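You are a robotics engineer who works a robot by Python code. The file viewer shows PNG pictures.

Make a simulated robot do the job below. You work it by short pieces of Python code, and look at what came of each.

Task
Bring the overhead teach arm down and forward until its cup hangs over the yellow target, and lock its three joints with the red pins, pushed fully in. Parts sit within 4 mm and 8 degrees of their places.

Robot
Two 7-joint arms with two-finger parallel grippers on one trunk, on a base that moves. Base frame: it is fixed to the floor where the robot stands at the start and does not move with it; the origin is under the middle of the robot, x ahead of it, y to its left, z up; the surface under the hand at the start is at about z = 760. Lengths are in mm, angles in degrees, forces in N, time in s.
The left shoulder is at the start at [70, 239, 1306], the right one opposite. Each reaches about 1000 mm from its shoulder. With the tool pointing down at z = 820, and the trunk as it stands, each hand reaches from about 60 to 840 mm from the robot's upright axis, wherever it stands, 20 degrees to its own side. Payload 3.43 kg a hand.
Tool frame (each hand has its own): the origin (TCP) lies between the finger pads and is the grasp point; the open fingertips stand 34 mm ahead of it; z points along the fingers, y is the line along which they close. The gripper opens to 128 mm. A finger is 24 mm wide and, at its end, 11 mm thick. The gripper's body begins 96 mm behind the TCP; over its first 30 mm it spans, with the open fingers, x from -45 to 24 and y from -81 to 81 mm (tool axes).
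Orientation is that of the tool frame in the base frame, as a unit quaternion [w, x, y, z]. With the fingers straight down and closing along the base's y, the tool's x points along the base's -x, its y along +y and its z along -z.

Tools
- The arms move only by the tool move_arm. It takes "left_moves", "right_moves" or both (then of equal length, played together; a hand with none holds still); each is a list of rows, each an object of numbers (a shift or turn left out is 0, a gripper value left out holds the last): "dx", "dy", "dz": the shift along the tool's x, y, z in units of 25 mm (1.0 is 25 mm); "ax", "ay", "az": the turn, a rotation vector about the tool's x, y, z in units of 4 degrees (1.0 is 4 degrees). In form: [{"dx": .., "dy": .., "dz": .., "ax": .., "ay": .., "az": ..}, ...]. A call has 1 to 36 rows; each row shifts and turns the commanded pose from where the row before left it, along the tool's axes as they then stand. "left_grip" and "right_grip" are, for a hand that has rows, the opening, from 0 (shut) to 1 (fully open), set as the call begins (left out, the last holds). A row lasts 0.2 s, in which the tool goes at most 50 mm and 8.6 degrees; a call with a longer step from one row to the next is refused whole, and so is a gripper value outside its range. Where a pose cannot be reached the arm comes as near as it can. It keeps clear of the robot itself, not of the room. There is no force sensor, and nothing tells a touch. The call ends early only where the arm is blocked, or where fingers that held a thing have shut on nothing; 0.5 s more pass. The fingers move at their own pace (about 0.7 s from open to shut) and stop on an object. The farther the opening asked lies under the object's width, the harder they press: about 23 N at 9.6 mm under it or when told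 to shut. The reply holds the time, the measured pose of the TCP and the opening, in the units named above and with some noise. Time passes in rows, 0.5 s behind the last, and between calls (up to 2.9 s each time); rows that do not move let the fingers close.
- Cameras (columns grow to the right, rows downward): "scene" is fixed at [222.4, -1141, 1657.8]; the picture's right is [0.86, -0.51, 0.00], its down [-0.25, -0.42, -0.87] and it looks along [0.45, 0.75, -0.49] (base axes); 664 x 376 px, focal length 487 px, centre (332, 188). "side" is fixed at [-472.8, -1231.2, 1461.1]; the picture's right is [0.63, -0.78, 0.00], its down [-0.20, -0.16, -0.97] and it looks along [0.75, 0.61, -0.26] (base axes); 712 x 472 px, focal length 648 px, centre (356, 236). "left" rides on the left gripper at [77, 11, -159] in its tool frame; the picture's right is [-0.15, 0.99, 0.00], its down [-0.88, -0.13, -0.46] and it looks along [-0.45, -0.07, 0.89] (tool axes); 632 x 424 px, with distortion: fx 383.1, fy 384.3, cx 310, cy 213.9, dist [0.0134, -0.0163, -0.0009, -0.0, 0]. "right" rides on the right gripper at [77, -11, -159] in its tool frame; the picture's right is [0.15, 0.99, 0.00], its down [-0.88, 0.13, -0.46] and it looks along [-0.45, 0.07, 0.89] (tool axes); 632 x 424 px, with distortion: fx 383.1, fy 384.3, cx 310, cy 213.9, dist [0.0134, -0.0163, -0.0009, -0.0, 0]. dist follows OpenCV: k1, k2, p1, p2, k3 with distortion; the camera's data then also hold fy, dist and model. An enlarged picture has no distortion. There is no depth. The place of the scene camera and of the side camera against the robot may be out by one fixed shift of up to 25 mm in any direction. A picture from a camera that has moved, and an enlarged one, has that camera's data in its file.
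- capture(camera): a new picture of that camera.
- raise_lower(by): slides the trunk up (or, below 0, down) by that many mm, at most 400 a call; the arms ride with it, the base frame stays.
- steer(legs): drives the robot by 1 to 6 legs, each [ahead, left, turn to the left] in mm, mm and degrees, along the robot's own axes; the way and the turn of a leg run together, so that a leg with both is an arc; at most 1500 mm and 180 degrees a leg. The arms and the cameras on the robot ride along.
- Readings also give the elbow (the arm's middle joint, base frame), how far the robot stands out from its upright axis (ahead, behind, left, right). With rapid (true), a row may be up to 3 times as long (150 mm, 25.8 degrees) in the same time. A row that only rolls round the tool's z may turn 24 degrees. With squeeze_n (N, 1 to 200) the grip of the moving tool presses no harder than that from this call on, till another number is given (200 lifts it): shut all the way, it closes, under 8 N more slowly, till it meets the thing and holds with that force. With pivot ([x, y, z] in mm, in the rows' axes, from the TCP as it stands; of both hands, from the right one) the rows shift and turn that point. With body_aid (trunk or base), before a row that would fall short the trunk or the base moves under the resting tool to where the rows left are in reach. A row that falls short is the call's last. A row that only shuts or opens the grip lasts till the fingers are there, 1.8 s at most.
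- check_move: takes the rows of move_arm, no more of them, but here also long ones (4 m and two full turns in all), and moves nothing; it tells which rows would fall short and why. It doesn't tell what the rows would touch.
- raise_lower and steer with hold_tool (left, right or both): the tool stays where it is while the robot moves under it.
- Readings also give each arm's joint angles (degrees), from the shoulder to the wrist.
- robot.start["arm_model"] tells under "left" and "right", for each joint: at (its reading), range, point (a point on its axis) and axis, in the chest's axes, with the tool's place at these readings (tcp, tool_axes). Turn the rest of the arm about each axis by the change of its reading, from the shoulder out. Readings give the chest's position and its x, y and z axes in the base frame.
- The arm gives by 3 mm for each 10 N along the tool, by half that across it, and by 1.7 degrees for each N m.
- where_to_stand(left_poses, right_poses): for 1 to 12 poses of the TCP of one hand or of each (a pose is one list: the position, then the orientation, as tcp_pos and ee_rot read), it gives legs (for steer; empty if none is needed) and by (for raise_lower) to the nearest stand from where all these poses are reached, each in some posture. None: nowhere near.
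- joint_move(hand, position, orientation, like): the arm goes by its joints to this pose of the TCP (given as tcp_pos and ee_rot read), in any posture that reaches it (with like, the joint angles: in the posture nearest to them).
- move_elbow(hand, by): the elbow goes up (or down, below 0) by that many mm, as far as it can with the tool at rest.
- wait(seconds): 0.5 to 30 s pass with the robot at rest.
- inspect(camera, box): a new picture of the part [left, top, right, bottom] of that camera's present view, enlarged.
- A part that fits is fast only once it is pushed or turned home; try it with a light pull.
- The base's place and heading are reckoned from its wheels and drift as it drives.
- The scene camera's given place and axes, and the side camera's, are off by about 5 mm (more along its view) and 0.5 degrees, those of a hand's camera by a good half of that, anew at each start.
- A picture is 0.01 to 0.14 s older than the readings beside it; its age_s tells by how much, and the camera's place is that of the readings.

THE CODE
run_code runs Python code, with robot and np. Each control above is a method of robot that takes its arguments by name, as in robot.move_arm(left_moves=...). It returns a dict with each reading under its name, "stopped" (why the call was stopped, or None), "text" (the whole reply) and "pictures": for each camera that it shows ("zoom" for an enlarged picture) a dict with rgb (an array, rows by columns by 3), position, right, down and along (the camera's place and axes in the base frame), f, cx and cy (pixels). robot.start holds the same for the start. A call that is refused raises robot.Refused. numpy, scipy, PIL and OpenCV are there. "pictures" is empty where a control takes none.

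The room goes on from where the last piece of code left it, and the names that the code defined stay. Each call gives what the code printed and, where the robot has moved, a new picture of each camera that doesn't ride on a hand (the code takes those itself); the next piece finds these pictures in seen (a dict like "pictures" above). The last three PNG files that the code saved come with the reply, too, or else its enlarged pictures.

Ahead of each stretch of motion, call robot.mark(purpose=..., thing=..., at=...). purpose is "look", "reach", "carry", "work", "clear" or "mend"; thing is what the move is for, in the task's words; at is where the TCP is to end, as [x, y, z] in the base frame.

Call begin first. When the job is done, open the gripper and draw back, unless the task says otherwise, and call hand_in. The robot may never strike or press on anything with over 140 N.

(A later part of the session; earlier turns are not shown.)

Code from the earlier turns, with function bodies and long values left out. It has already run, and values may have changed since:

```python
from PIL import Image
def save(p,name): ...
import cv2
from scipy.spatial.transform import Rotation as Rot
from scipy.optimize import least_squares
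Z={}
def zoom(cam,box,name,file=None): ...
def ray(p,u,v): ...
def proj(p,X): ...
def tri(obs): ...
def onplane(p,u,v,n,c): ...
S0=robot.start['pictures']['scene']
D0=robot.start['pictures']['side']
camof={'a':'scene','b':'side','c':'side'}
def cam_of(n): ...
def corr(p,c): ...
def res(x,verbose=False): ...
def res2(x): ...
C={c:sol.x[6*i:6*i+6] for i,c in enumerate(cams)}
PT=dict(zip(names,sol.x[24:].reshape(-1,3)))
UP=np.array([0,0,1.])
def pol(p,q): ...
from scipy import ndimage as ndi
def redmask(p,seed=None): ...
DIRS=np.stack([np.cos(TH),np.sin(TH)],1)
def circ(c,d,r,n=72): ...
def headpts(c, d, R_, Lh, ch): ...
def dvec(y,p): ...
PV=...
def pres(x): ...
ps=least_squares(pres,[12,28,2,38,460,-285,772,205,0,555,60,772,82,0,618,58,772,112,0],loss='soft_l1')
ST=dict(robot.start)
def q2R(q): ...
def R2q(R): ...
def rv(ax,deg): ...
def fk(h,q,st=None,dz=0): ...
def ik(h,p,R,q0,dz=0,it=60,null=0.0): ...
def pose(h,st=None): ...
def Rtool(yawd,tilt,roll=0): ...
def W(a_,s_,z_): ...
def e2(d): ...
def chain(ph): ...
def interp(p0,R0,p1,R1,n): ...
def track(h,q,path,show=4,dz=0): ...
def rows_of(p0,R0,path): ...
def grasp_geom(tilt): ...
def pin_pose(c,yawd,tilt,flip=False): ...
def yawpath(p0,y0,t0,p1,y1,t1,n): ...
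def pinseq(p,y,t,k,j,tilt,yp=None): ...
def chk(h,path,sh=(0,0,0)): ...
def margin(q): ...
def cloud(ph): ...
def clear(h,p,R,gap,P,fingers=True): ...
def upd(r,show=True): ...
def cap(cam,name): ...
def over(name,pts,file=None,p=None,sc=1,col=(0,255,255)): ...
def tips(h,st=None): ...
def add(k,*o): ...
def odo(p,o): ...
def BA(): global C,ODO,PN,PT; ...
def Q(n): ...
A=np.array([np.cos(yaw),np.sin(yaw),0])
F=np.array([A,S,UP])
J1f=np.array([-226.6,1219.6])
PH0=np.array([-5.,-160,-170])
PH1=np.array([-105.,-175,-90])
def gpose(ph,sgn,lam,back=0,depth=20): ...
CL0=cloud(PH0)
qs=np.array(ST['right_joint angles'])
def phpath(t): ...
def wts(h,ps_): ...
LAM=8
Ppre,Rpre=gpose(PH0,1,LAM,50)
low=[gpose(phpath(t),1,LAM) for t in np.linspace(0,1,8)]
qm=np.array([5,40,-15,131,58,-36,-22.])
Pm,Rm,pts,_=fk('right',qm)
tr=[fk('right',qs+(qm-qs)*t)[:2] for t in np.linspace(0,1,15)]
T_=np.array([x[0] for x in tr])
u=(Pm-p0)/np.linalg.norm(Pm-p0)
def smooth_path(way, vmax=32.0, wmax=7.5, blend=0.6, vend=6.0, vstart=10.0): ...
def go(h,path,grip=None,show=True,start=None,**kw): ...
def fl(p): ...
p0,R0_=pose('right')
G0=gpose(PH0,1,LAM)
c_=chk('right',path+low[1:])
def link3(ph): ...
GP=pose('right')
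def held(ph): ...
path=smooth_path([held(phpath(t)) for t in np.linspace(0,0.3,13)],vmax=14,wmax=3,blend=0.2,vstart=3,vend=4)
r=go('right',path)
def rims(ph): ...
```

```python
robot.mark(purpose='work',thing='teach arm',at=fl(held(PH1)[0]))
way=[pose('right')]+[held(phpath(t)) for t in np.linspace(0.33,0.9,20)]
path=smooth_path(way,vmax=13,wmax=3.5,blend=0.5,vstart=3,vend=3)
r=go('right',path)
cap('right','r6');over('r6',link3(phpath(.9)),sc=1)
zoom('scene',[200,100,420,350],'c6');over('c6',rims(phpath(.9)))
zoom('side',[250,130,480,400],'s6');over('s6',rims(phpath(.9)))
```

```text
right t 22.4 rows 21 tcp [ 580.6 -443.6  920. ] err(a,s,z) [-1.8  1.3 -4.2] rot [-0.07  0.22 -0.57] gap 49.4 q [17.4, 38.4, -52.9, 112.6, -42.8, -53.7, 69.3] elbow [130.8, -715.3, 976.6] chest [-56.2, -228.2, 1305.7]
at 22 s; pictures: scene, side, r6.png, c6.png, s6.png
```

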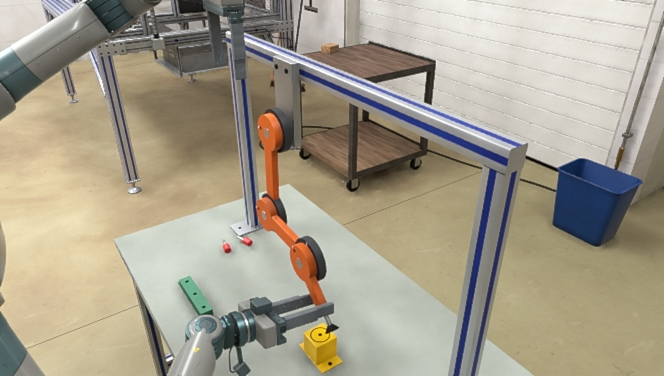

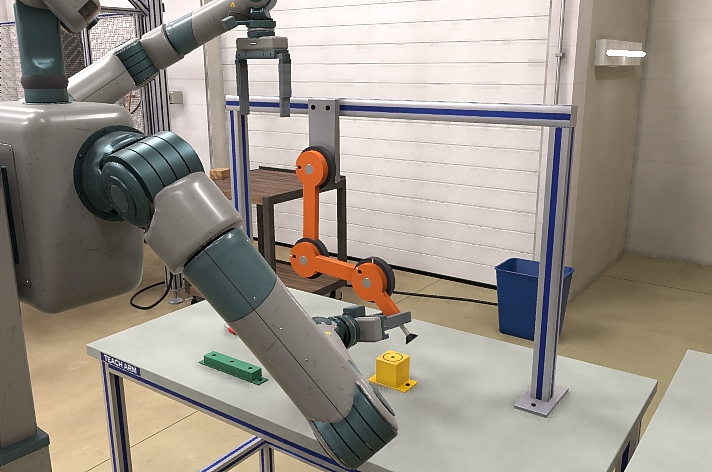

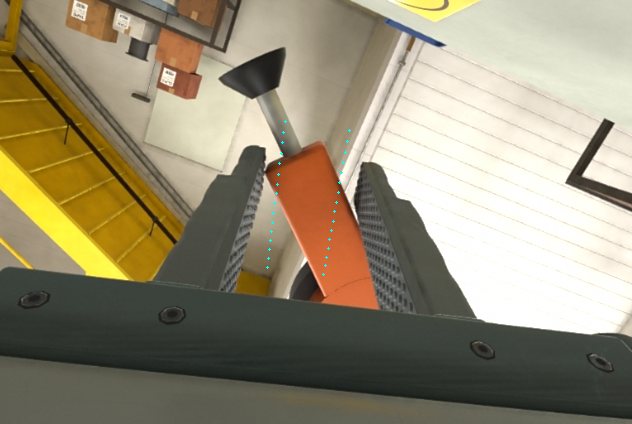

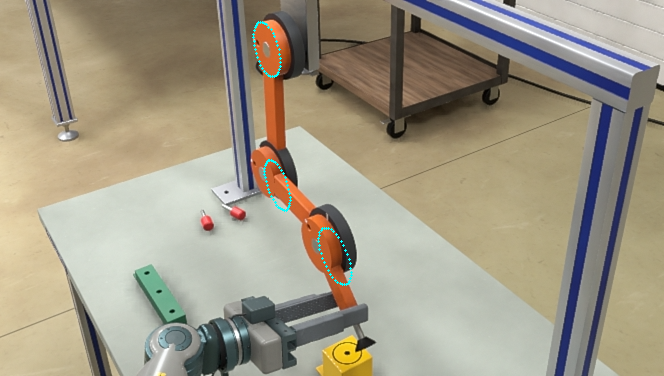

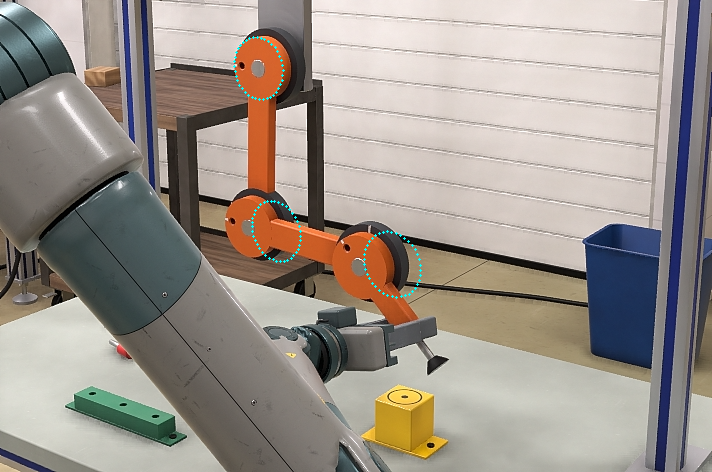

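```python
AF={1:599.3,2:580.5,3:561.7}
def zoom_at(cam,X,half,name,save_=True):
    base={'scene':S0,'side':D0}.get(cam) or robot.capture(camera=cam)['pictures'][cam]
    p=corr(base,C[cam]);u,v=proj(p,X);H,Wd=base['rgb'].shape[:2]
    hh=half*p['f']/((X-p['position'])@p['along']);hh=min(max(hh,H/12),H/2);hw=hh*Wd/H
    u=np.clip(u,hw,Wd-hw);v=np.clip(v,hh,H-hh)
    Z[name]=robot.inspect(camera=cam,box=[int(round(x)) for x in(u-hw,v-hh,u+hw,v+hh)])['pictures']['zoom'];camof[name]=cam
    if save_: save(Z[name],name+'.png')
def rect(name,a0,c,half=60,res=0.2):
    n=int(2*half/res);g=(np.arange(n)+.5)*res-half
    ss,zz=np.meshgrid(c[0]-g,c[1]-g)
    X=np.stack([np.full(ss.size,a0),ss.ravel(),zz.ravel()],1)@F
    uv=proj(Q(name),X).reshape(n,n,2).astype(np.float32)-.5
    return cv2.remap(np.asarray(Z[name]['rgb']).astype(np.uint8),uv[...,0],uv[...,1],cv2.INTER_CUBIC),ss,zz
def orange(im):
    im=im.astype(float);return (im[...,0]-im[...,2])/(im[...,0]+im[...,2]+20)>0.33
def hub(name,j,c):
    im,ss,zz=rect(name,AF[j]-0.6,c,45);m=ndi.binary_opening(~orange(im),iterations=3);lab,n=ndi.label(m)
    ar=np.array(ndi.sum(m,lab,range(1,n+1)))*.04;cs=np.array([[ss[lab==k].mean(),zz[lab==k].mean()] for k in range(1,n+1)])
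    k=np.argmin(np.linalg.norm(cs-c,axis=1)+1e3*((ar<300)|(ar>560)));return cs[k],round(ar[k])
def markang(name,a0,c,r0,r1,guess,win=25):
    im,ss,zz=rect(name,a0,c,56);r=np.hypot(ss-c[0],zz-c[1]);an=(np.degrees(np.arctan2(zz-c[1],ss-c[0]))-guess+180)%360-180
    m=(r>r0)&(r<r1)&(np.abs(an)<win);b=im[...,2].astype(float);bg=np.median(b[m]);pk=np.percentile(b[m],98)
    w=np.clip((b-bg)/(pk-bg+1e-6)-.35,0,.5)*m
    return round(guess+(w*an).sum()/w.sum(),2),round(pk-bg)
def measure(ph,cam='side',tag='m'):
    j2,j3,_=chain(ph);H={};ims=[]
    for j,c in((1,J1f),(2,j2),(3,j3)):
        n=f'{tag}{cam}{j}';zoom_at(cam,W(AF[j]+8,*c),75,n,False);H[j],ar=hub(n,j,c)
        mo=markang(n,AF[j],H[j],37.5,40.5,ph[j-1]+(90,185,185)[j-1],15)
        md=markang(n,AF[j]+19,H[j],46,51,ph[j-2]+(0,115,270)[j-1],15) if j>1 else None
        print(cam,j,'hub',H[j].round(1),ar,'moving mark',mo,'fixed mark',md)
        ims.append(rect(n,AF[j],H[j],66,0.3)[0])
    an=lambda d:round(np.degrees(np.arctan2(d[1],d[0]))%360-360,2)
    print(' phi1',an(H[2]-H[1]),'L',np.linalg.norm(H[2]-H[1]).round(1),'phi2',an(H[3]-H[2]),'L',np.linalg.norm(H[3]-H[2]).round(1))
    Image.fromarray(np.hstack(ims)).save(f'rect_{cam}.png');return H
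H=measure([-90,-177,-134],'side');H2=measure([-90,-177,-134],'scene')
```

```text
side 1 hub [-226.5 1219.8] 445 moving mark (np.float64(1.74), 166) fixed mark None
side 2 hub [-218.1 1000.2] 444 moving mark (np.float64(7.98), 163) fixed mark (np.float64(35.23), 24)
side 3 hub [-417.2  986.9] 444 moving mark (np.float64(48.13), 168) fixed mark (np.float64(93.15), 132)
 phi1 -87.81 L 219.8 phi2 -176.18 L 199.6
scene 1 hub [-226.4 1219.7] 460 moving mark (np.float64(1.29), 165) fixed mark None
scene 2 hub [-217.7  999.8] 489 moving mark (np.float64(6.98), 150) fixed mark (np.float64(26.12), 109)
scene 3 hub [-416.6  986.3] 480 moving mark (np.float64(46.7), 160) fixed mark (np.float64(92.69), 141)
 phi1 -87.71 L 220.0 phi2 -176.11 L 199.4
at 22 s; pictures: rect_side.png, rect_scene.png
```

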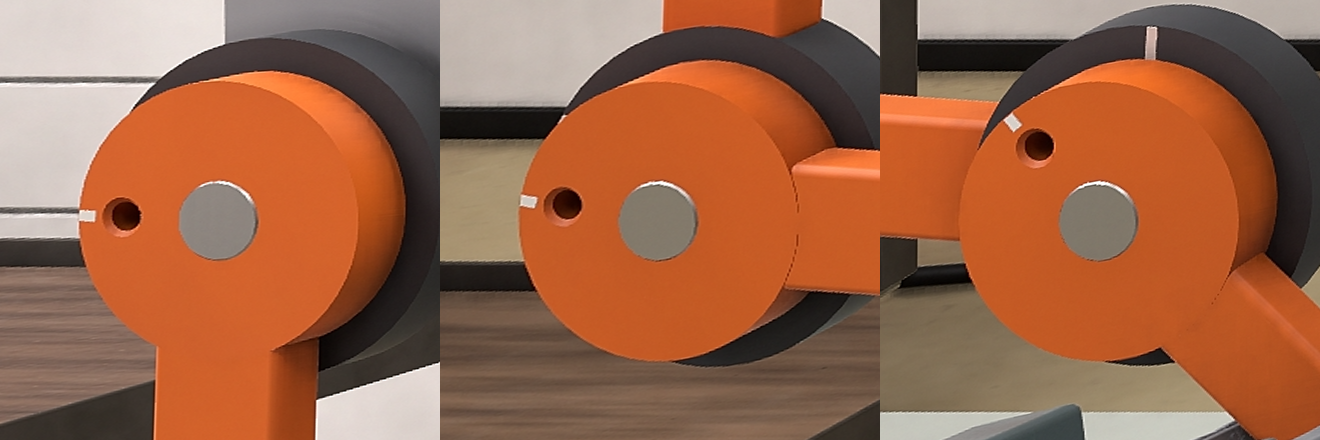

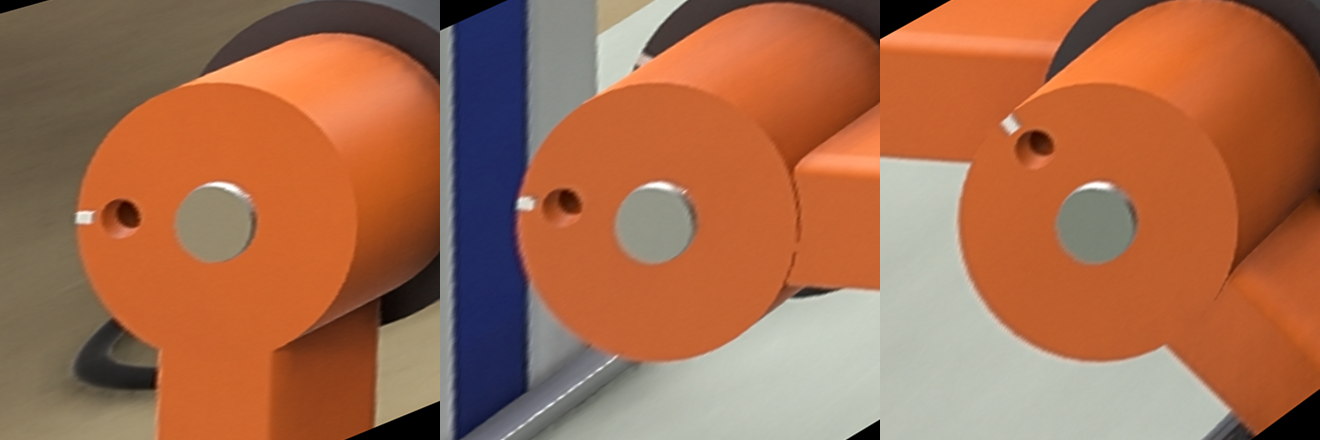

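```python
p0,R0_=pose('right');j3=H[3];e_=(F@p0)[1:]-j3;r0=np.linalg.norm(e_);a0=np.degrees(np.arctan2(e_[1],e_[0]));print(r0,a0)
way=[(W(A@p0,*(j3+(r0-3*t)*e2(a0+20*t))),R0_) for t in np.linspace(0,1,6)]
robot.mark(purpose='work',thing='teach arm',at=fl(way[-1][0]))
r=go('right',smooth_path(way,vmax=9,vstart=4,vend=4))
H=measure([-88,-176,-120],'side')
cap('right','r7');save(Z['r7'],'r7.png')
```

```text
93.92363741074782 -134.60307343367072
right t 24.2 rows 5 tcp [ 580.4 -430.1  896.7] err(a,s,z) [  0.7 -14.6  -7.5] rot [ 1.26  0.56 -0.98] gap 41.4 q [16.2, 34.7, -53.0, 109.9, -45.2, -54.1, 70.1] elbow [130.0, -692.2, 958.2] chest [-53.0, -232.8, 1305.2]
side 1 hub [-226.5 1219.8] 445 moving mark (np.float64(1.78), 165) fixed mark None
side 2 hub [-218.  1000.1] 446 moving mark (np.float64(9.79), 168) fixed mark (np.float64(36.28), 28)
side 3 hub [-416.6  980.9] 444 moving mark (np.float64(61.06), 171) fixed mark (np.float64(94.85), 135)
 phi1 -87.78 L 219.8 phi2 -174.48 L 199.6
at 24 s; pictures: scene, side, rect_side.png, r7.png
```

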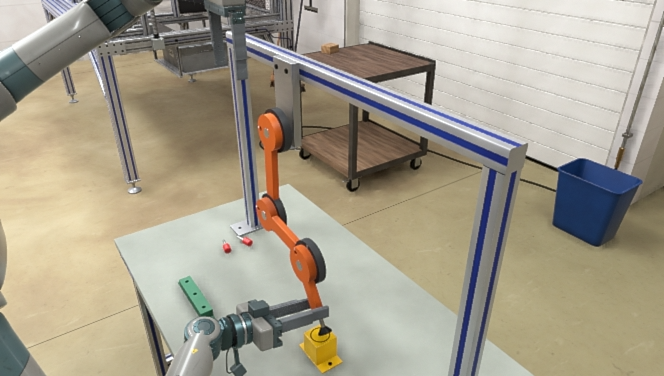

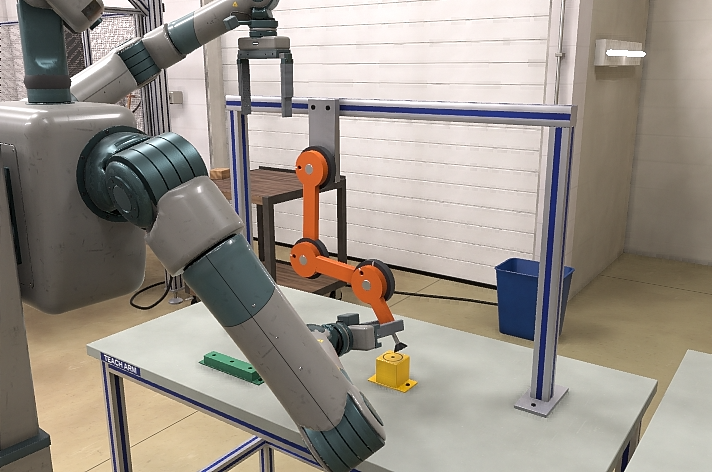

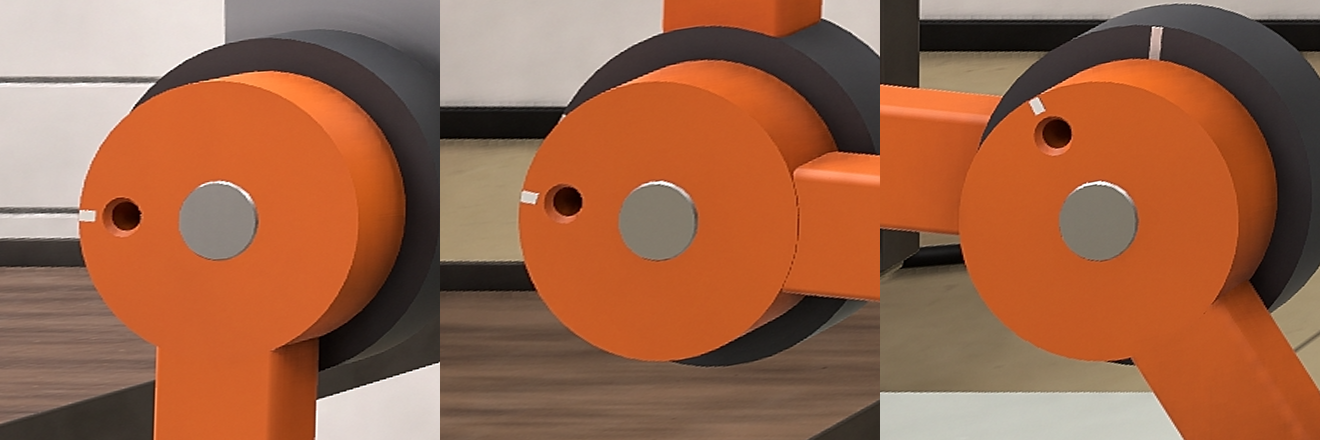

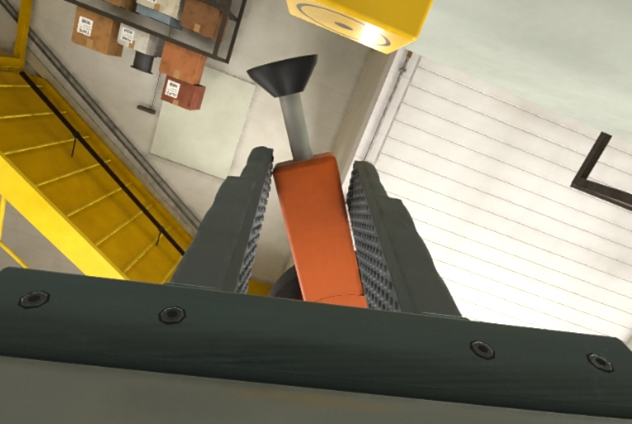

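```python
pb,Rb_=pose('right')
robot.mark(purpose='mend',thing='teach arm',at=fl(W(543,*H[3])))
r=upd(robot.move_arm(right_moves=[{}],right_grip=116/128),False)
p,R=pose('right');print('sprang',(F@(p-pb)).round(1),(F@np.degrees(Rot.from_matrix(R@Rb_.T).as_rotvec())).round(2),ST['right_finger_gap'],ST['chest position'],ST['right_joint angles'])
print('tcp',F@p,'axes',(F@R).round(3))
H=measure([-88,-174.5,-123],'side')
```

```text
sprang [-1.4  7.1  5.8] [-0.16 -0.19  0.36] 116.4 [-55.6, -230.4, 1304.8] [16.7, 34.8, -53.9, 110.3, -45.4, -54.6, 70.3]
tcp [ 547.4466428  -462.57759704  902.5       ] axes [[-0.156  0.017  0.988]
 [-0.21   0.977 -0.05 ]
 [-0.965 -0.215 -0.148]]
side 1 hub [-226.5 1219.8] 445 moving mark (np.float64(1.84), 164) fixed mark None
side 2 hub [-217.9 1000.1] 445 moving mark (np.float64(9.8), 165) fixed mark (np.float64(36.29), 26)
side 3 hub [-416.6  980.9] 443 moving mark (np.float64(61.11), 172) fixed mark (np.float64(94.87), 136)
 phi1 -87.76 L 219.8 phi2 -174.48 L 199.6
at 25 s; pictures: scene, side, rect_side.png
```

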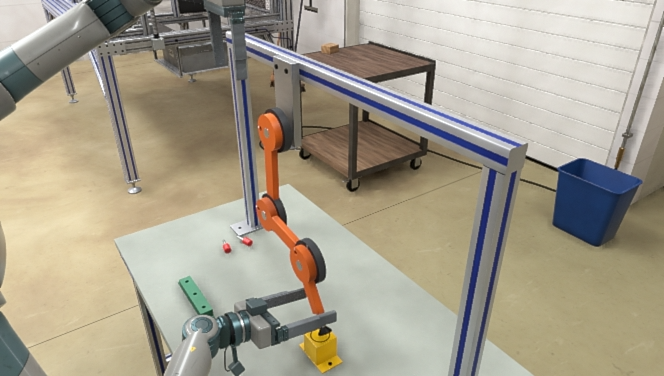

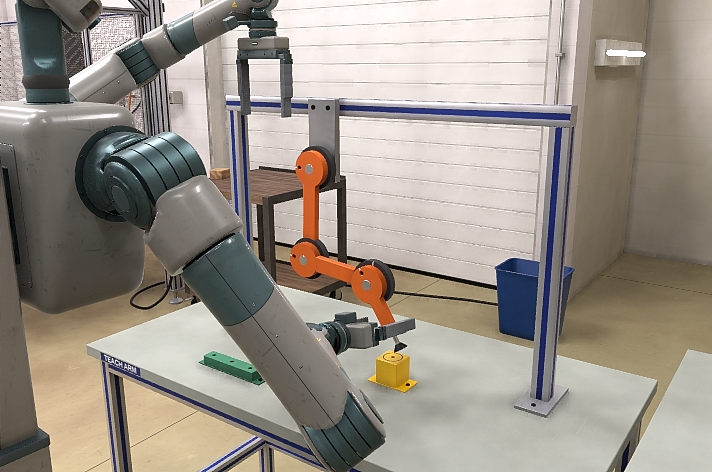

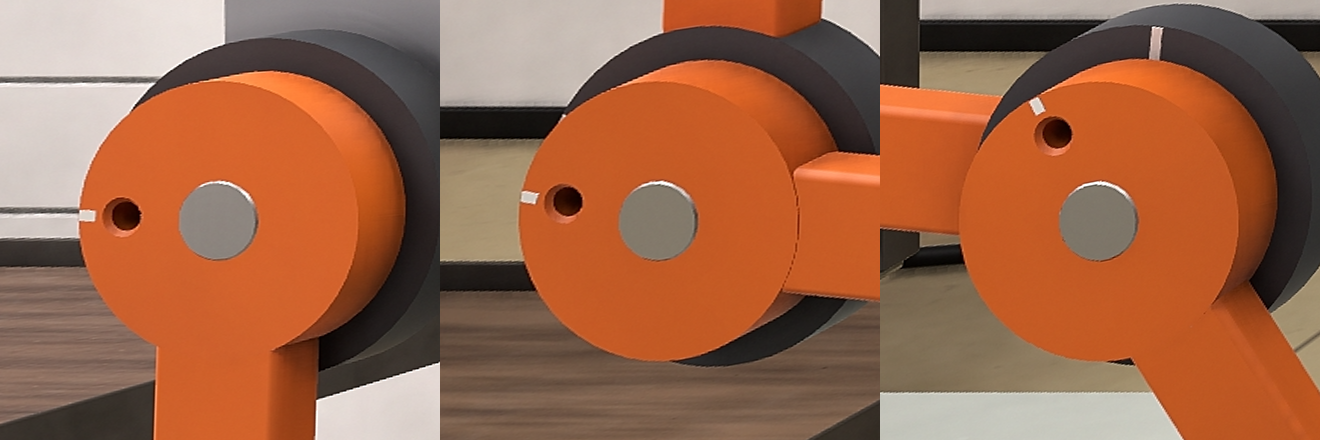

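```python
def dpose(c,ang,tip=577.5):
    x=W(0,*e2(ang));return W(tip-34,*c),np.array([x,np.cross(A,x),A]).T
PHc=np.array([-87.75,-174.5,-123.3]);CLc=cloud(PHc)
p0,R0_=pose('right');c0=(F@p0)[1:];j3=H[3];A0=-118
way=[(p0,R0_),dpose(c0+(j3-c0)*.3,-109,571),dpose(c0+(j3-c0)*.9,-117,572),dpose(j3,A0)]
path=smooth_path(way,vmax=22,blend=0.4,vend=4,vstart=8)
print([round(clear('right',*x,116,CLc),1) for x in path])
j3F=chain(PH1)[1]
c_=chk('right',path+[dpose((j3+j3F)/2+[0,10],A0+15),dpose(j3F,A0+34),dpose(j3F,A0+45)]);print(c_);assert c_.startswith('every')
robot.mark(purpose='mend',thing='teach arm',at=fl(way[-1][0]))
r=go('right',path)
cap('right','r8');over('r8',list(rims(PHc)),sc=2)
zoom_at('scene',W(570,*j3),110,'c8')
```

```text
[np.float64(26.6), np.float64(18.7), np.float64(12.3), np.float64(9.6), np.float64(9.2), np.float64(7.9), np.float64(6.2)]
every row is in reach
right t 27.1 rows 7 tcp [ 570.4 -377.9  980.2] err(a,s,z) [-1.  -0.3 -0.7] rot [ 0.08 -0.18 -0.05] gap 116.4 q [20.8, 33.4, -57.8, 116.8, -50.4, -58.6, 53.4] elbow [159.7, -683.3, 965.9] chest [-55.4, -230.3, 1307.0]
at 27 s; pictures: scene, side, r8.png, c8.png
```

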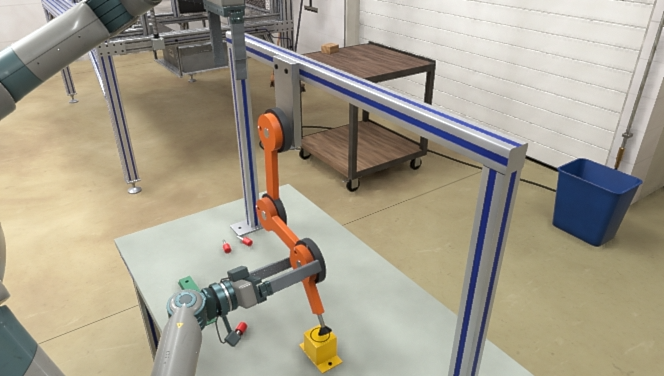

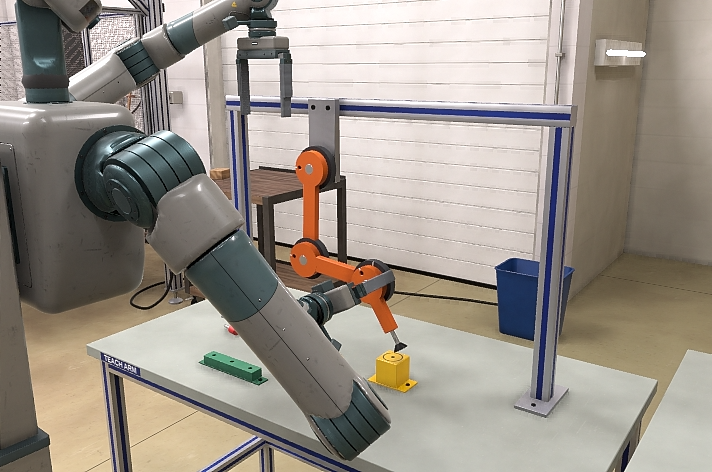

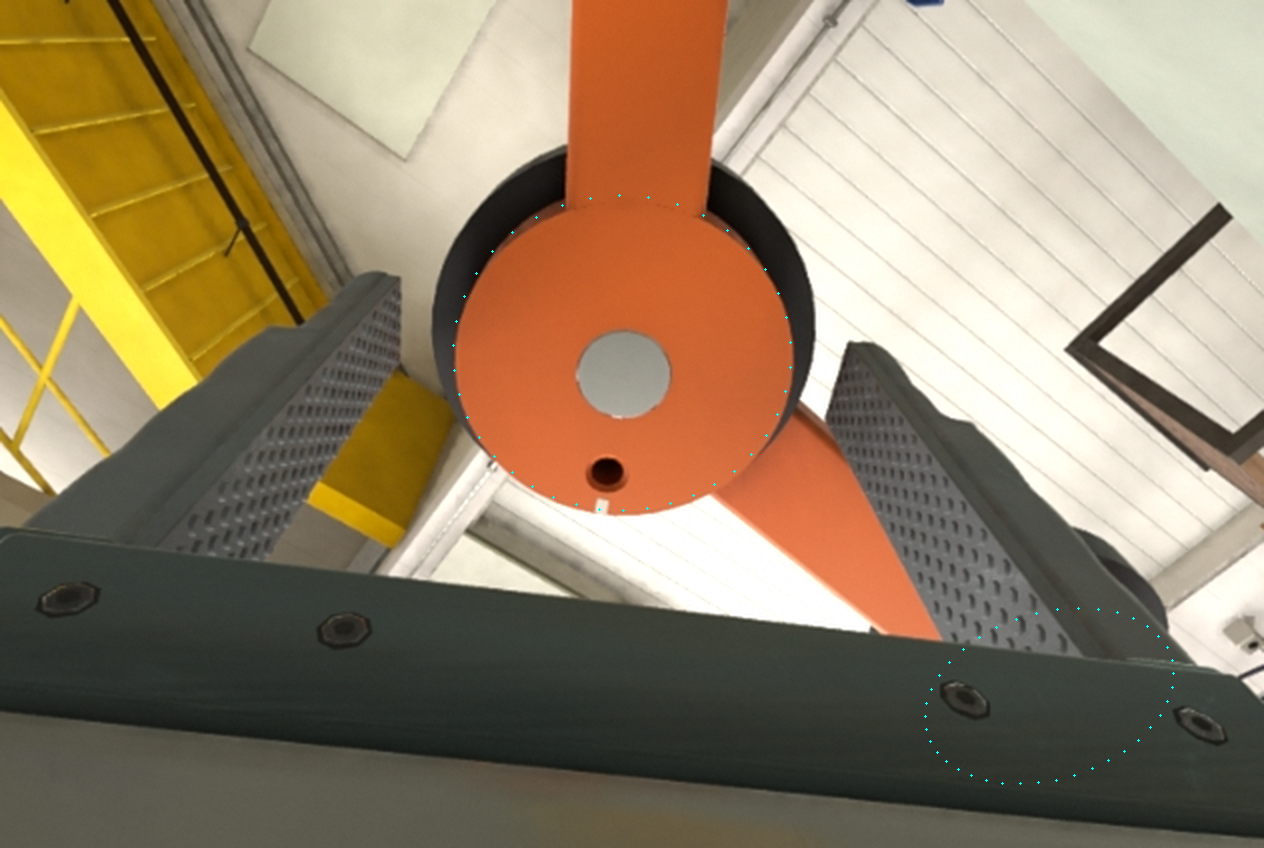

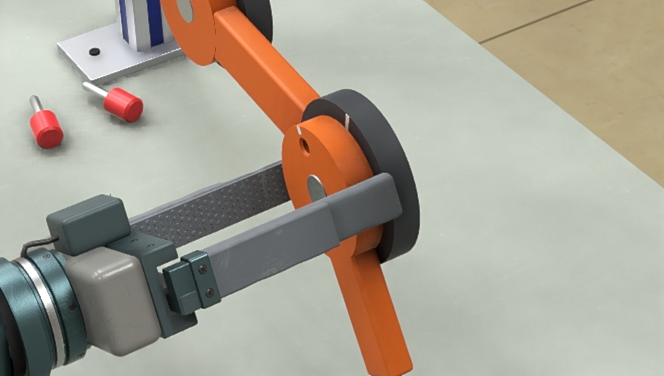

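```python
r=upd(robot.move_arm(right_moves=[{}],right_grip=0.0),False)
print(ST['right_finger_gap'],F@np.array(ST['right_tcp_pos']));assert 78<ST['right_finger_gap']<88
CMD=dpose(j3,A0)
way=[CMD,dpose([-433,993],A0+1),dpose([-455,998],A0+12),dpose([-478,997],A0+25)]
robot.mark(purpose='work',thing='teach arm',at=fl(dpose(j3F,A0)[0]))
path=smooth_path(way,vmax=9,wmax=3.5,vstart=3,vend=3)
r=go('right',path,start=CMD);CMD=path[-1]
H=measure([-102,-178,-100],'side')
cap('right','r9');save(Z['r9'],'r9.png')
zoom_at('side',W(570,-480,900),150,'s9')
```

```text
83.5 [ 542.53221889 -416.92128929  979.9       ]
right t 30.9 rows 12 tcp [ 574.6 -428.4  998.7] err(a,s,z) [-0.3 10.4  1.7] rot [-0.58 -0.34  0.7 ] gap 83.7 q [15.9, 38.0, -47.7, 119.5, -46.0, -50.8, 75.4] elbow [126.3, -717.4, 971.4] chest [-57.2, -226.5, 1304.8]
side 1 hub [-226.5 1219.8] 444 moving mark (np.float64(-11.29), 167) fixed mark None
side 2 hub [-268.5 1004. ] 445 moving mark (np.float64(5.48), 161) fixed mark (np.float64(10.81), 14)
side 3 hub [-478.4  978.5] 3667 moving mark (np.float64(82.97), 2) fixed mark (np.float64(92.1), 10)
 phi1 -101.0 L 219.8 phi2 -173.07 L 211.5
at 31 s; pictures: scene, side, rect_side.png, r9.png, s9.png
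```

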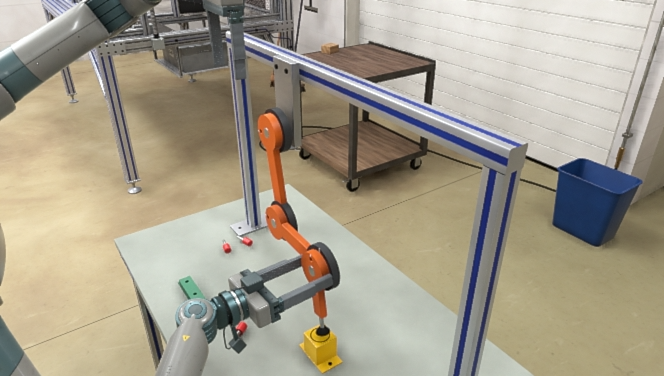

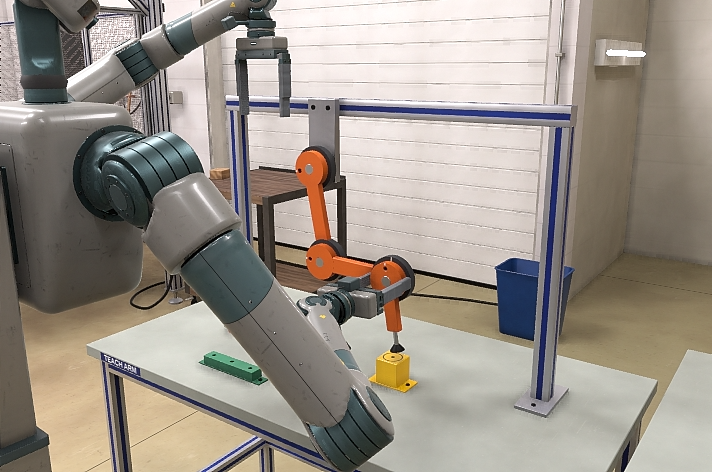

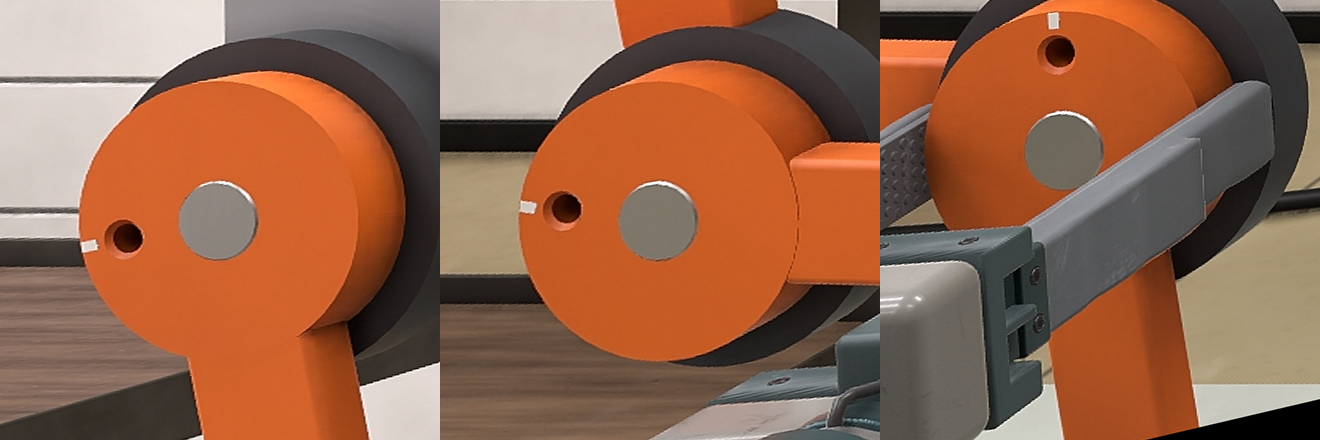

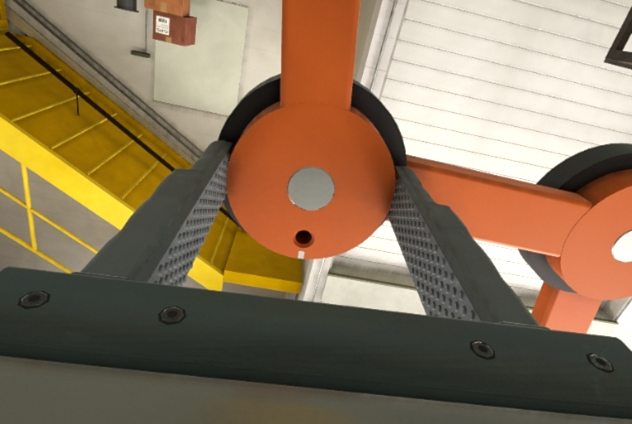

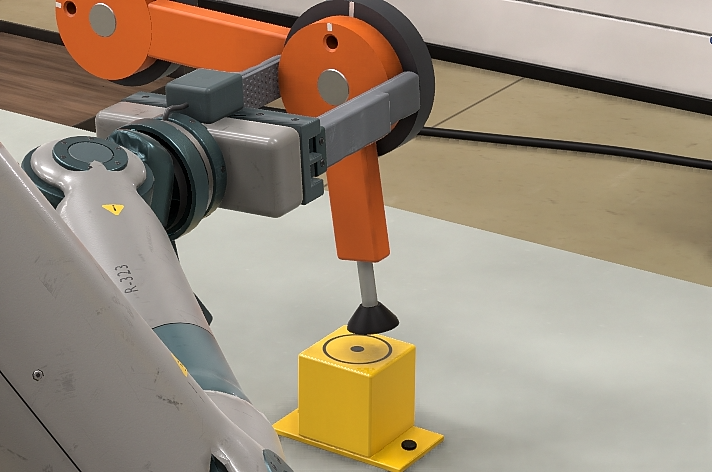

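```python
def hole_ang(name,j,c,guess):
    return markang(name,AF[j]-0.3,c,37.5,40.5,guess,15)
zoom_at('right',W(562,-468,999),60,'r9z',False)
h3,ar=hub('r9z',3,np.array([-468.,999]));m3=hole_ang('r9z',3,h3,86);print(h3,ar,m3)
zoom_at('scene',W(570,-468,999),75,'c9z',False);h3c,ar=hub('c9z',3,np.array([-468.,999]));print(h3c,ar)
h3s=np.array([-468.2,999.3]);print(hole_ang('mside3',3,h3s,86),markang('mside3',580.3,h3s,46,51,91,15))
dpos=j3F-h3s;dang=95-m3[0];print(dpos,dang);assert 6<dang<12
cc=(F@CMD[0])[1:];ANG=A0+25+dang;CC=cc+dpos
path=smooth_path([CMD,dpose(CC,ANG)],vmax=5,wmax=3,vstart=2,vend=1.5)
robot.mark(purpose='work',thing='teach arm',at=fl(dpose(j3F,A0)[0]))
r=go('right',path,start=CMD);CMD=path[-1]
H=measure(PH1,'side');H2=measure(PH1,'scene')
zoom_at('right',W(562,*j3F),60,'r10z',False)
h3,ar=hub('r10z',3,j3F);print(h3,ar,hole_ang('r10z',3,h3,95))
zoom_at('side',W(570,-480,920),150,'s10')
```

```text
[-468.37885796  998.98629369] 450 (np.float64(85.67), 145)
[-467.45782769  998.94869259] 477
(np.float64(84.82), 167) (np.float64(90.69), 130)
[-14.57912954  -9.63483033] 9.329999999999998
right t 32.5 rows 6 tcp [ 576.  -442.8  989.8] err(a,s,z) [ 0.1 10.5  2.4] rot [-0.58 -0.32  0.59] gap 83.7 q [13.4, 38.2, -44.6, 118.3, -47.0, -47.5, 85.8] elbow [110.0, -717.8, 968.6] chest [-56.9, -226.3, 1304.8]
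side 1 hub [-226.5 1219.8] 445 moving mark (np.float64(-15.15), 167) fixed mark None
side 2 hub [-283.  1007.3] 447 moving mark (np.float64(9.02), 168) fixed mark (np.float64(2.49), 13)
side 3 hub [-482.   990.4] 444 moving mark (np.float64(94.15), 160) fixed mark (np.float64(94.17), 136)
 phi1 -104.89 L 219.9 phi2 -175.15 L 199.7
scene 1 hub [-226.5 1219.7] 461 moving mark (np.float64(-15.61), 163) fixed mark None
scene 2 hub [-282.6 1007. ] 481 moving mark (np.float64(8.19), 148) fixed mark (np.float64(20.97), 47)
scene 3 hub [-481.4  989.8] 482 moving mark (np.float64(93.59), 161) fixed mark (np.float64(93.78), 147)
 phi1 -104.78 L 219.9 phi2 -175.07 L 199.6
[-482.92935489  989.39917003] 444 (np.float64(95.07), 146)
at 33 s; pictures: scene, side, rect_side.png, rect_scene.png, s10.png
```

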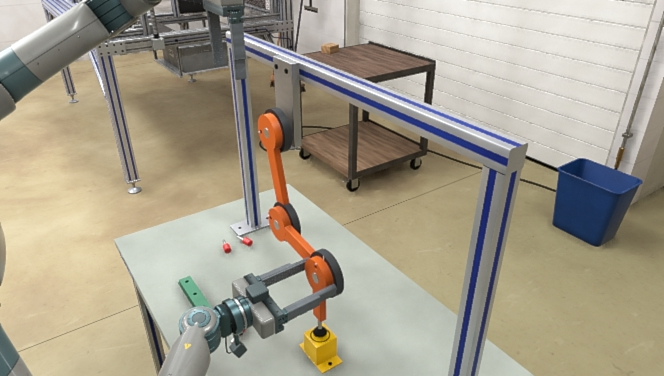

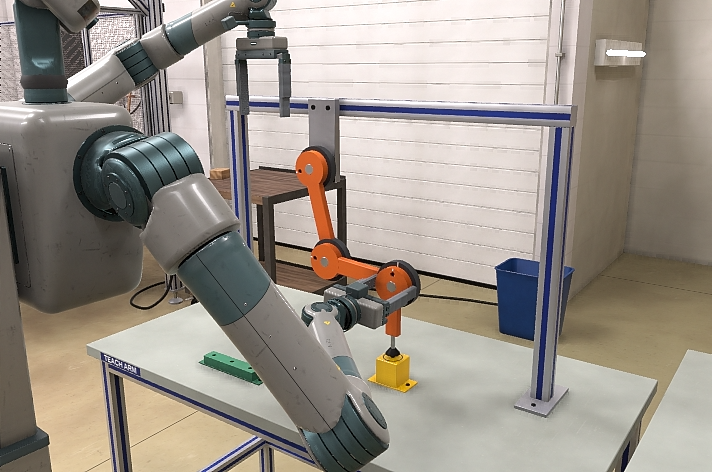

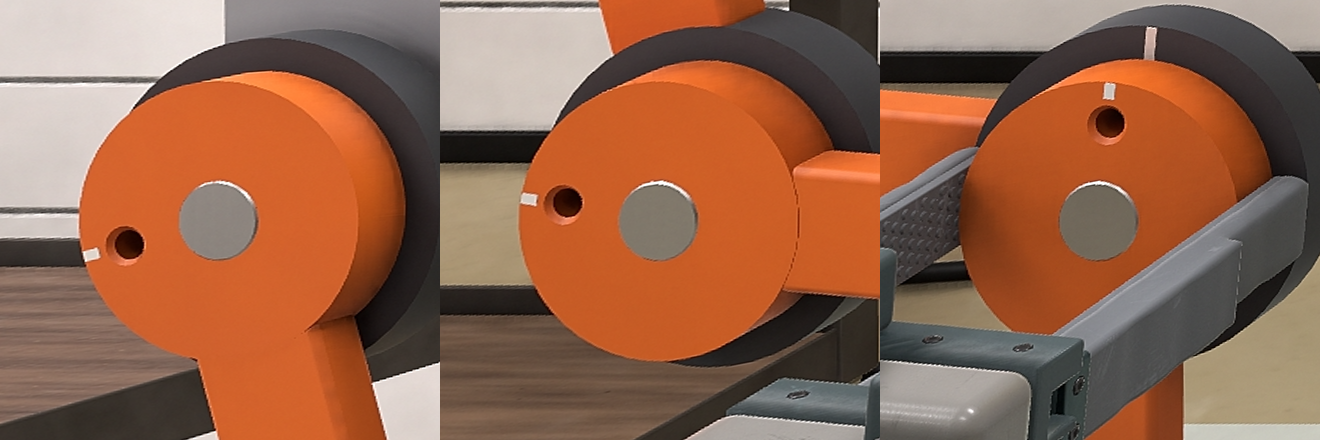

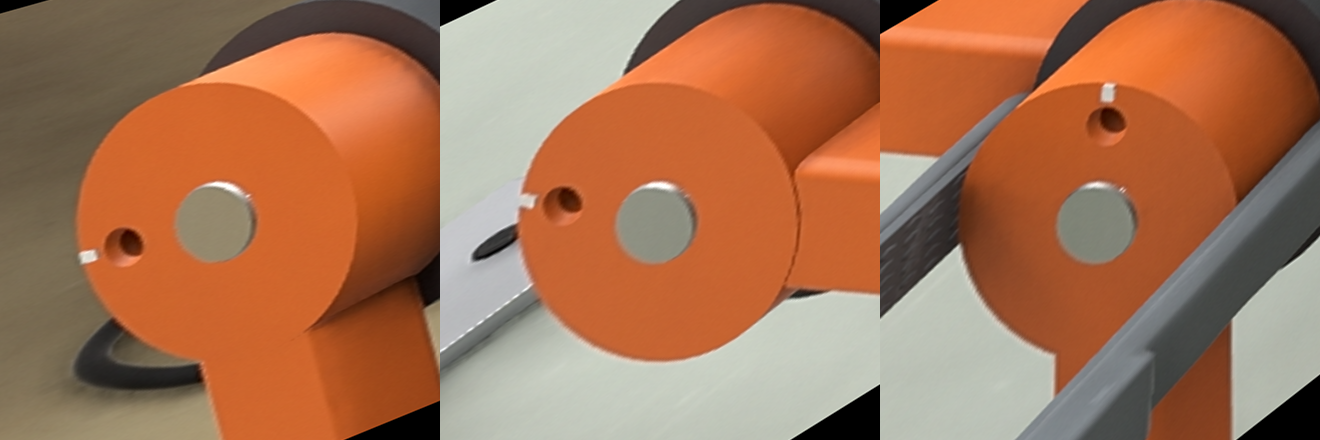

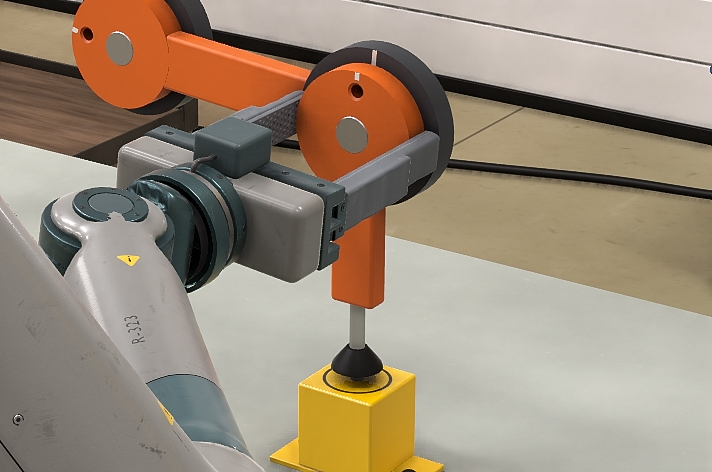

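```python
pm,Rm_=pose('right');cm=(F@pm)[1:]
rel=dpose(cm,ANG-0.5)
park=(W(440,-655,975),rv(UP,28)@rel[1])
path=interp(*CMD,*rel,3)+smooth_path([rel,(rel[0]-55*A,rel[1]),park],vmax=35,blend=0.8,vend=12)
CL1=cloud(PH1)
print([round(clear('right',*x,116,CL1)) for x in path]);c_=chk('right',path);print(c_);assert c_.startswith('every')
robot.mark(purpose='clear',thing='teach arm',at=fl(park[0]))
r=go('right',path,start=CMD,grip=1.0)
H=measure(PH1,'side')
cap('right','r11');save(Z['r11'],'r11.png')
cap('left','l11');save(Z['l11'],'l11.png')
```

```text
[2, 3, 3, 15, 26, 48, 62, 77, 91, 107, 122, 134]
every row is in reach
right t 36.2 rows 12 tcp [ 483.  -625.5  975.1] err(a,s,z) [-2.  -2.8  0.1] rot [0.13 0.12 0.13] gap 128.0 q [-18.8, 47.0, 4.3, 107.8, -35.9, 22.3, 86.8] elbow [-51.8, -784.3, 1020.0] chest [-56.1, -231.4, 1305.7]
side 1 hub [-226.5 1219.8] 445 moving mark (np.float64(-15.5), 166) fixed mark None
side 2 hub [-284.4 1007.7] 445 moving mark (np.float64(9.05), 171) fixed mark (np.float64(1.86), 13)
side 3 hub [-483.3  990.4] 442 moving mark (np.float64(94.54), 163) fixed mark (np.float64(94.31), 136)
 phi1 -105.25 L 219.8 phi2 -175.02 L 199.7
at 36 s; pictures: scene, side, rect_side.png, r11.png, l11.png
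```

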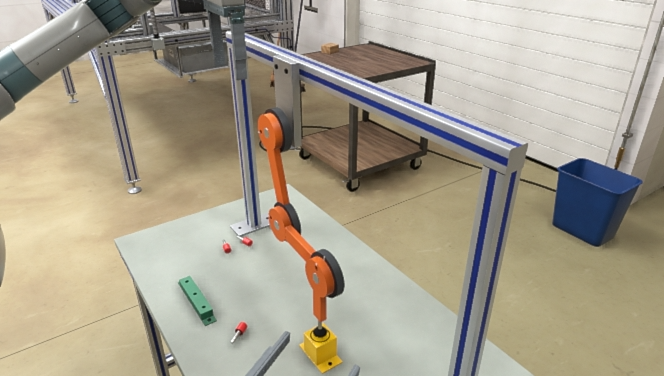

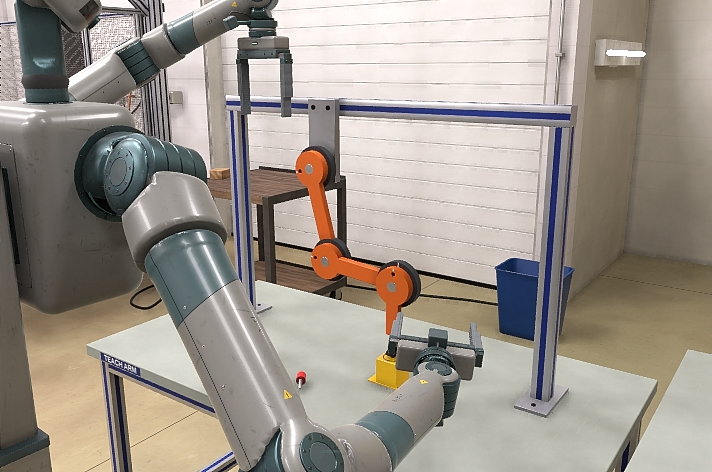

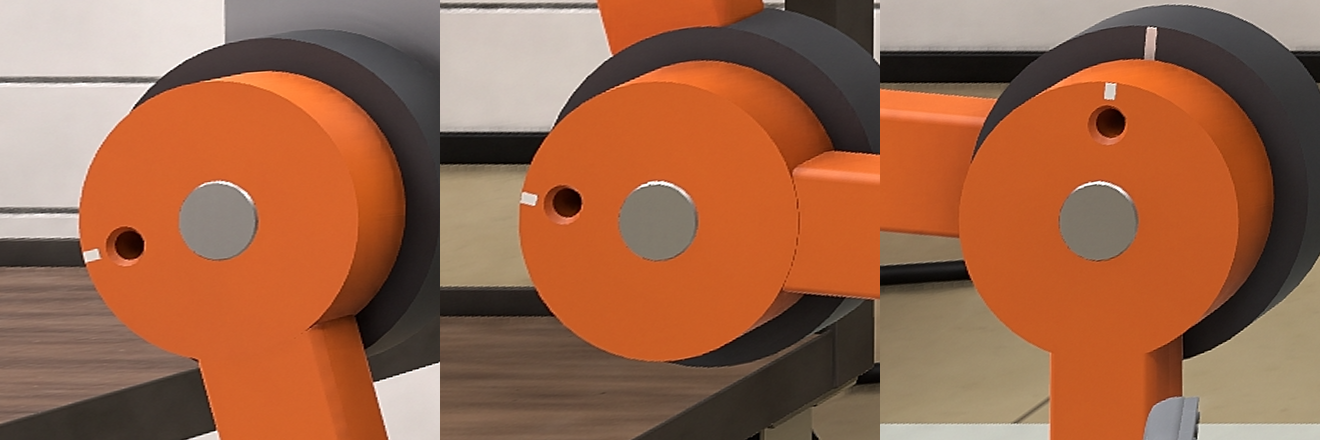

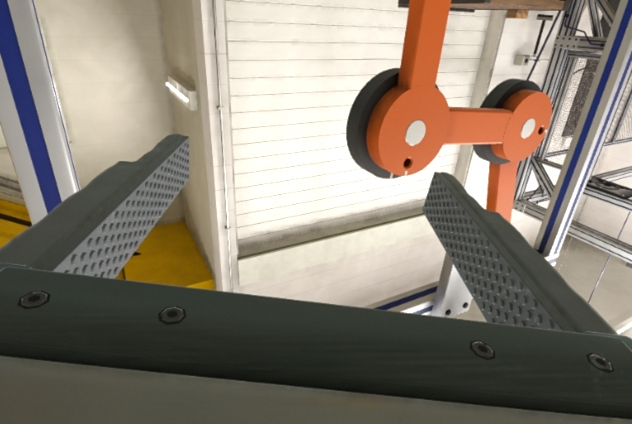

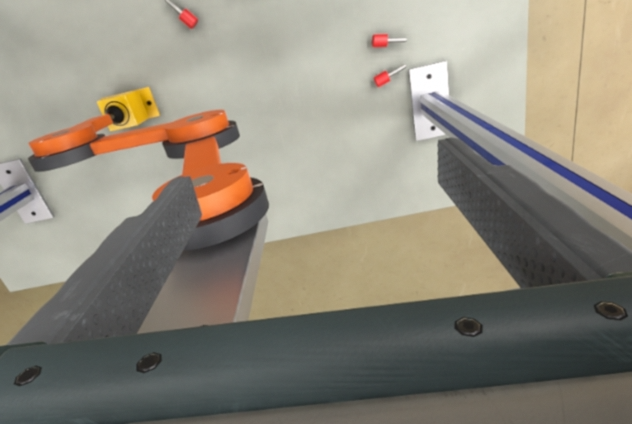

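```python
zoom_at('left',W(608,-200,1215),55,'l12')
print('J1 marks',markang('l12',599,H[1],37.5,40.5,-15,15),markang('l12',618,H[1],45,51,-15,15))
zoom_at('left',W(590,-260,1010),55,'l13')
print('J2 marks',markang('l13',580.2,H[2],37.5,40.5,10,15),markang('l13',599.2,H[2],45,51,10,15))
SUP={k:[(Q(n),(redmask(Z[n],np.array(s))@DIRS.T).max(0)) for n,s in v] for k,v in PV.items()}
ps=least_squares(pres,ps.x,loss='soft_l1');print(ps.x[:4].round(2),np.sqrt(np.mean(ps.fun**2)));print(ps.x[4:].reshape(3,5).round(1))
PIN={k:ps.x[4+5*i:9+5*i] for i,k in enumerate('ABC')}
HOLE={1:W(AF[1],*(H[1]+29*e2(-15.2))),2:W(AF[2],*(H[2]+29*e2(9.8))),3:W(AF[3],*(H[3]+29*e2(95)))}
GB=16.
p,_=pose('left');path=[];y=0;t=0
for k,j,tl in (('B',1,20),('C',2,20),('A',3,0)):
    pp,p,y,t=pinseq(p,y,t,k,j,tl);path+=pp
print(chk('left',path))
print([round(clear('left',*x,44,CL1)) for x in path])
p0,R0_=pose('left');g,Rg=pin_pose(PIN['B'][:3],PIN['B'][3],20)
pathB=smooth_path([(p0,R0_),(np.array([540,10,1020.]),Rtool(70,14)),(g-Rg[:,2]*45,Rg)],vmax=44,blend=2,vend=12)
print([round(clear('left',*x,128 if i<3 else 44,CL1)) for i,x in enumerate(pathB)])
```

```text
J1 marks (np.float64(-24.53), 158) (np.float64(-21.63), 108)
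J2 marks (np.float64(-2.98), 153) (np.float64(-0.64), 120)
[10.78 25.79  2.08 36.58] 0.6794858376553863
[[ 4.619e+02 -2.893e+02  7.706e+02  2.204e+02 -1.000e-01]
 [ 5.564e+02  6.130e+01  7.715e+02  8.350e+01  1.100e+00]
 [ 6.168e+02  6.000e+01  7.717e+02  1.104e+02  1.000e+00]]
every row is in reach
[38, 83, 87, 38, 57, 5, 52, 3, 49, 49, 7, 57, 5, 52, 10, 20, 20, 23, 58, 3, 53]
[55, 51, 26, 30, 41, 43, 42, 45, 51, 68, 68, 73, 91, 84, 76, 73]
at 36 s; pictures: scene, side, l12.png, l13.png
```

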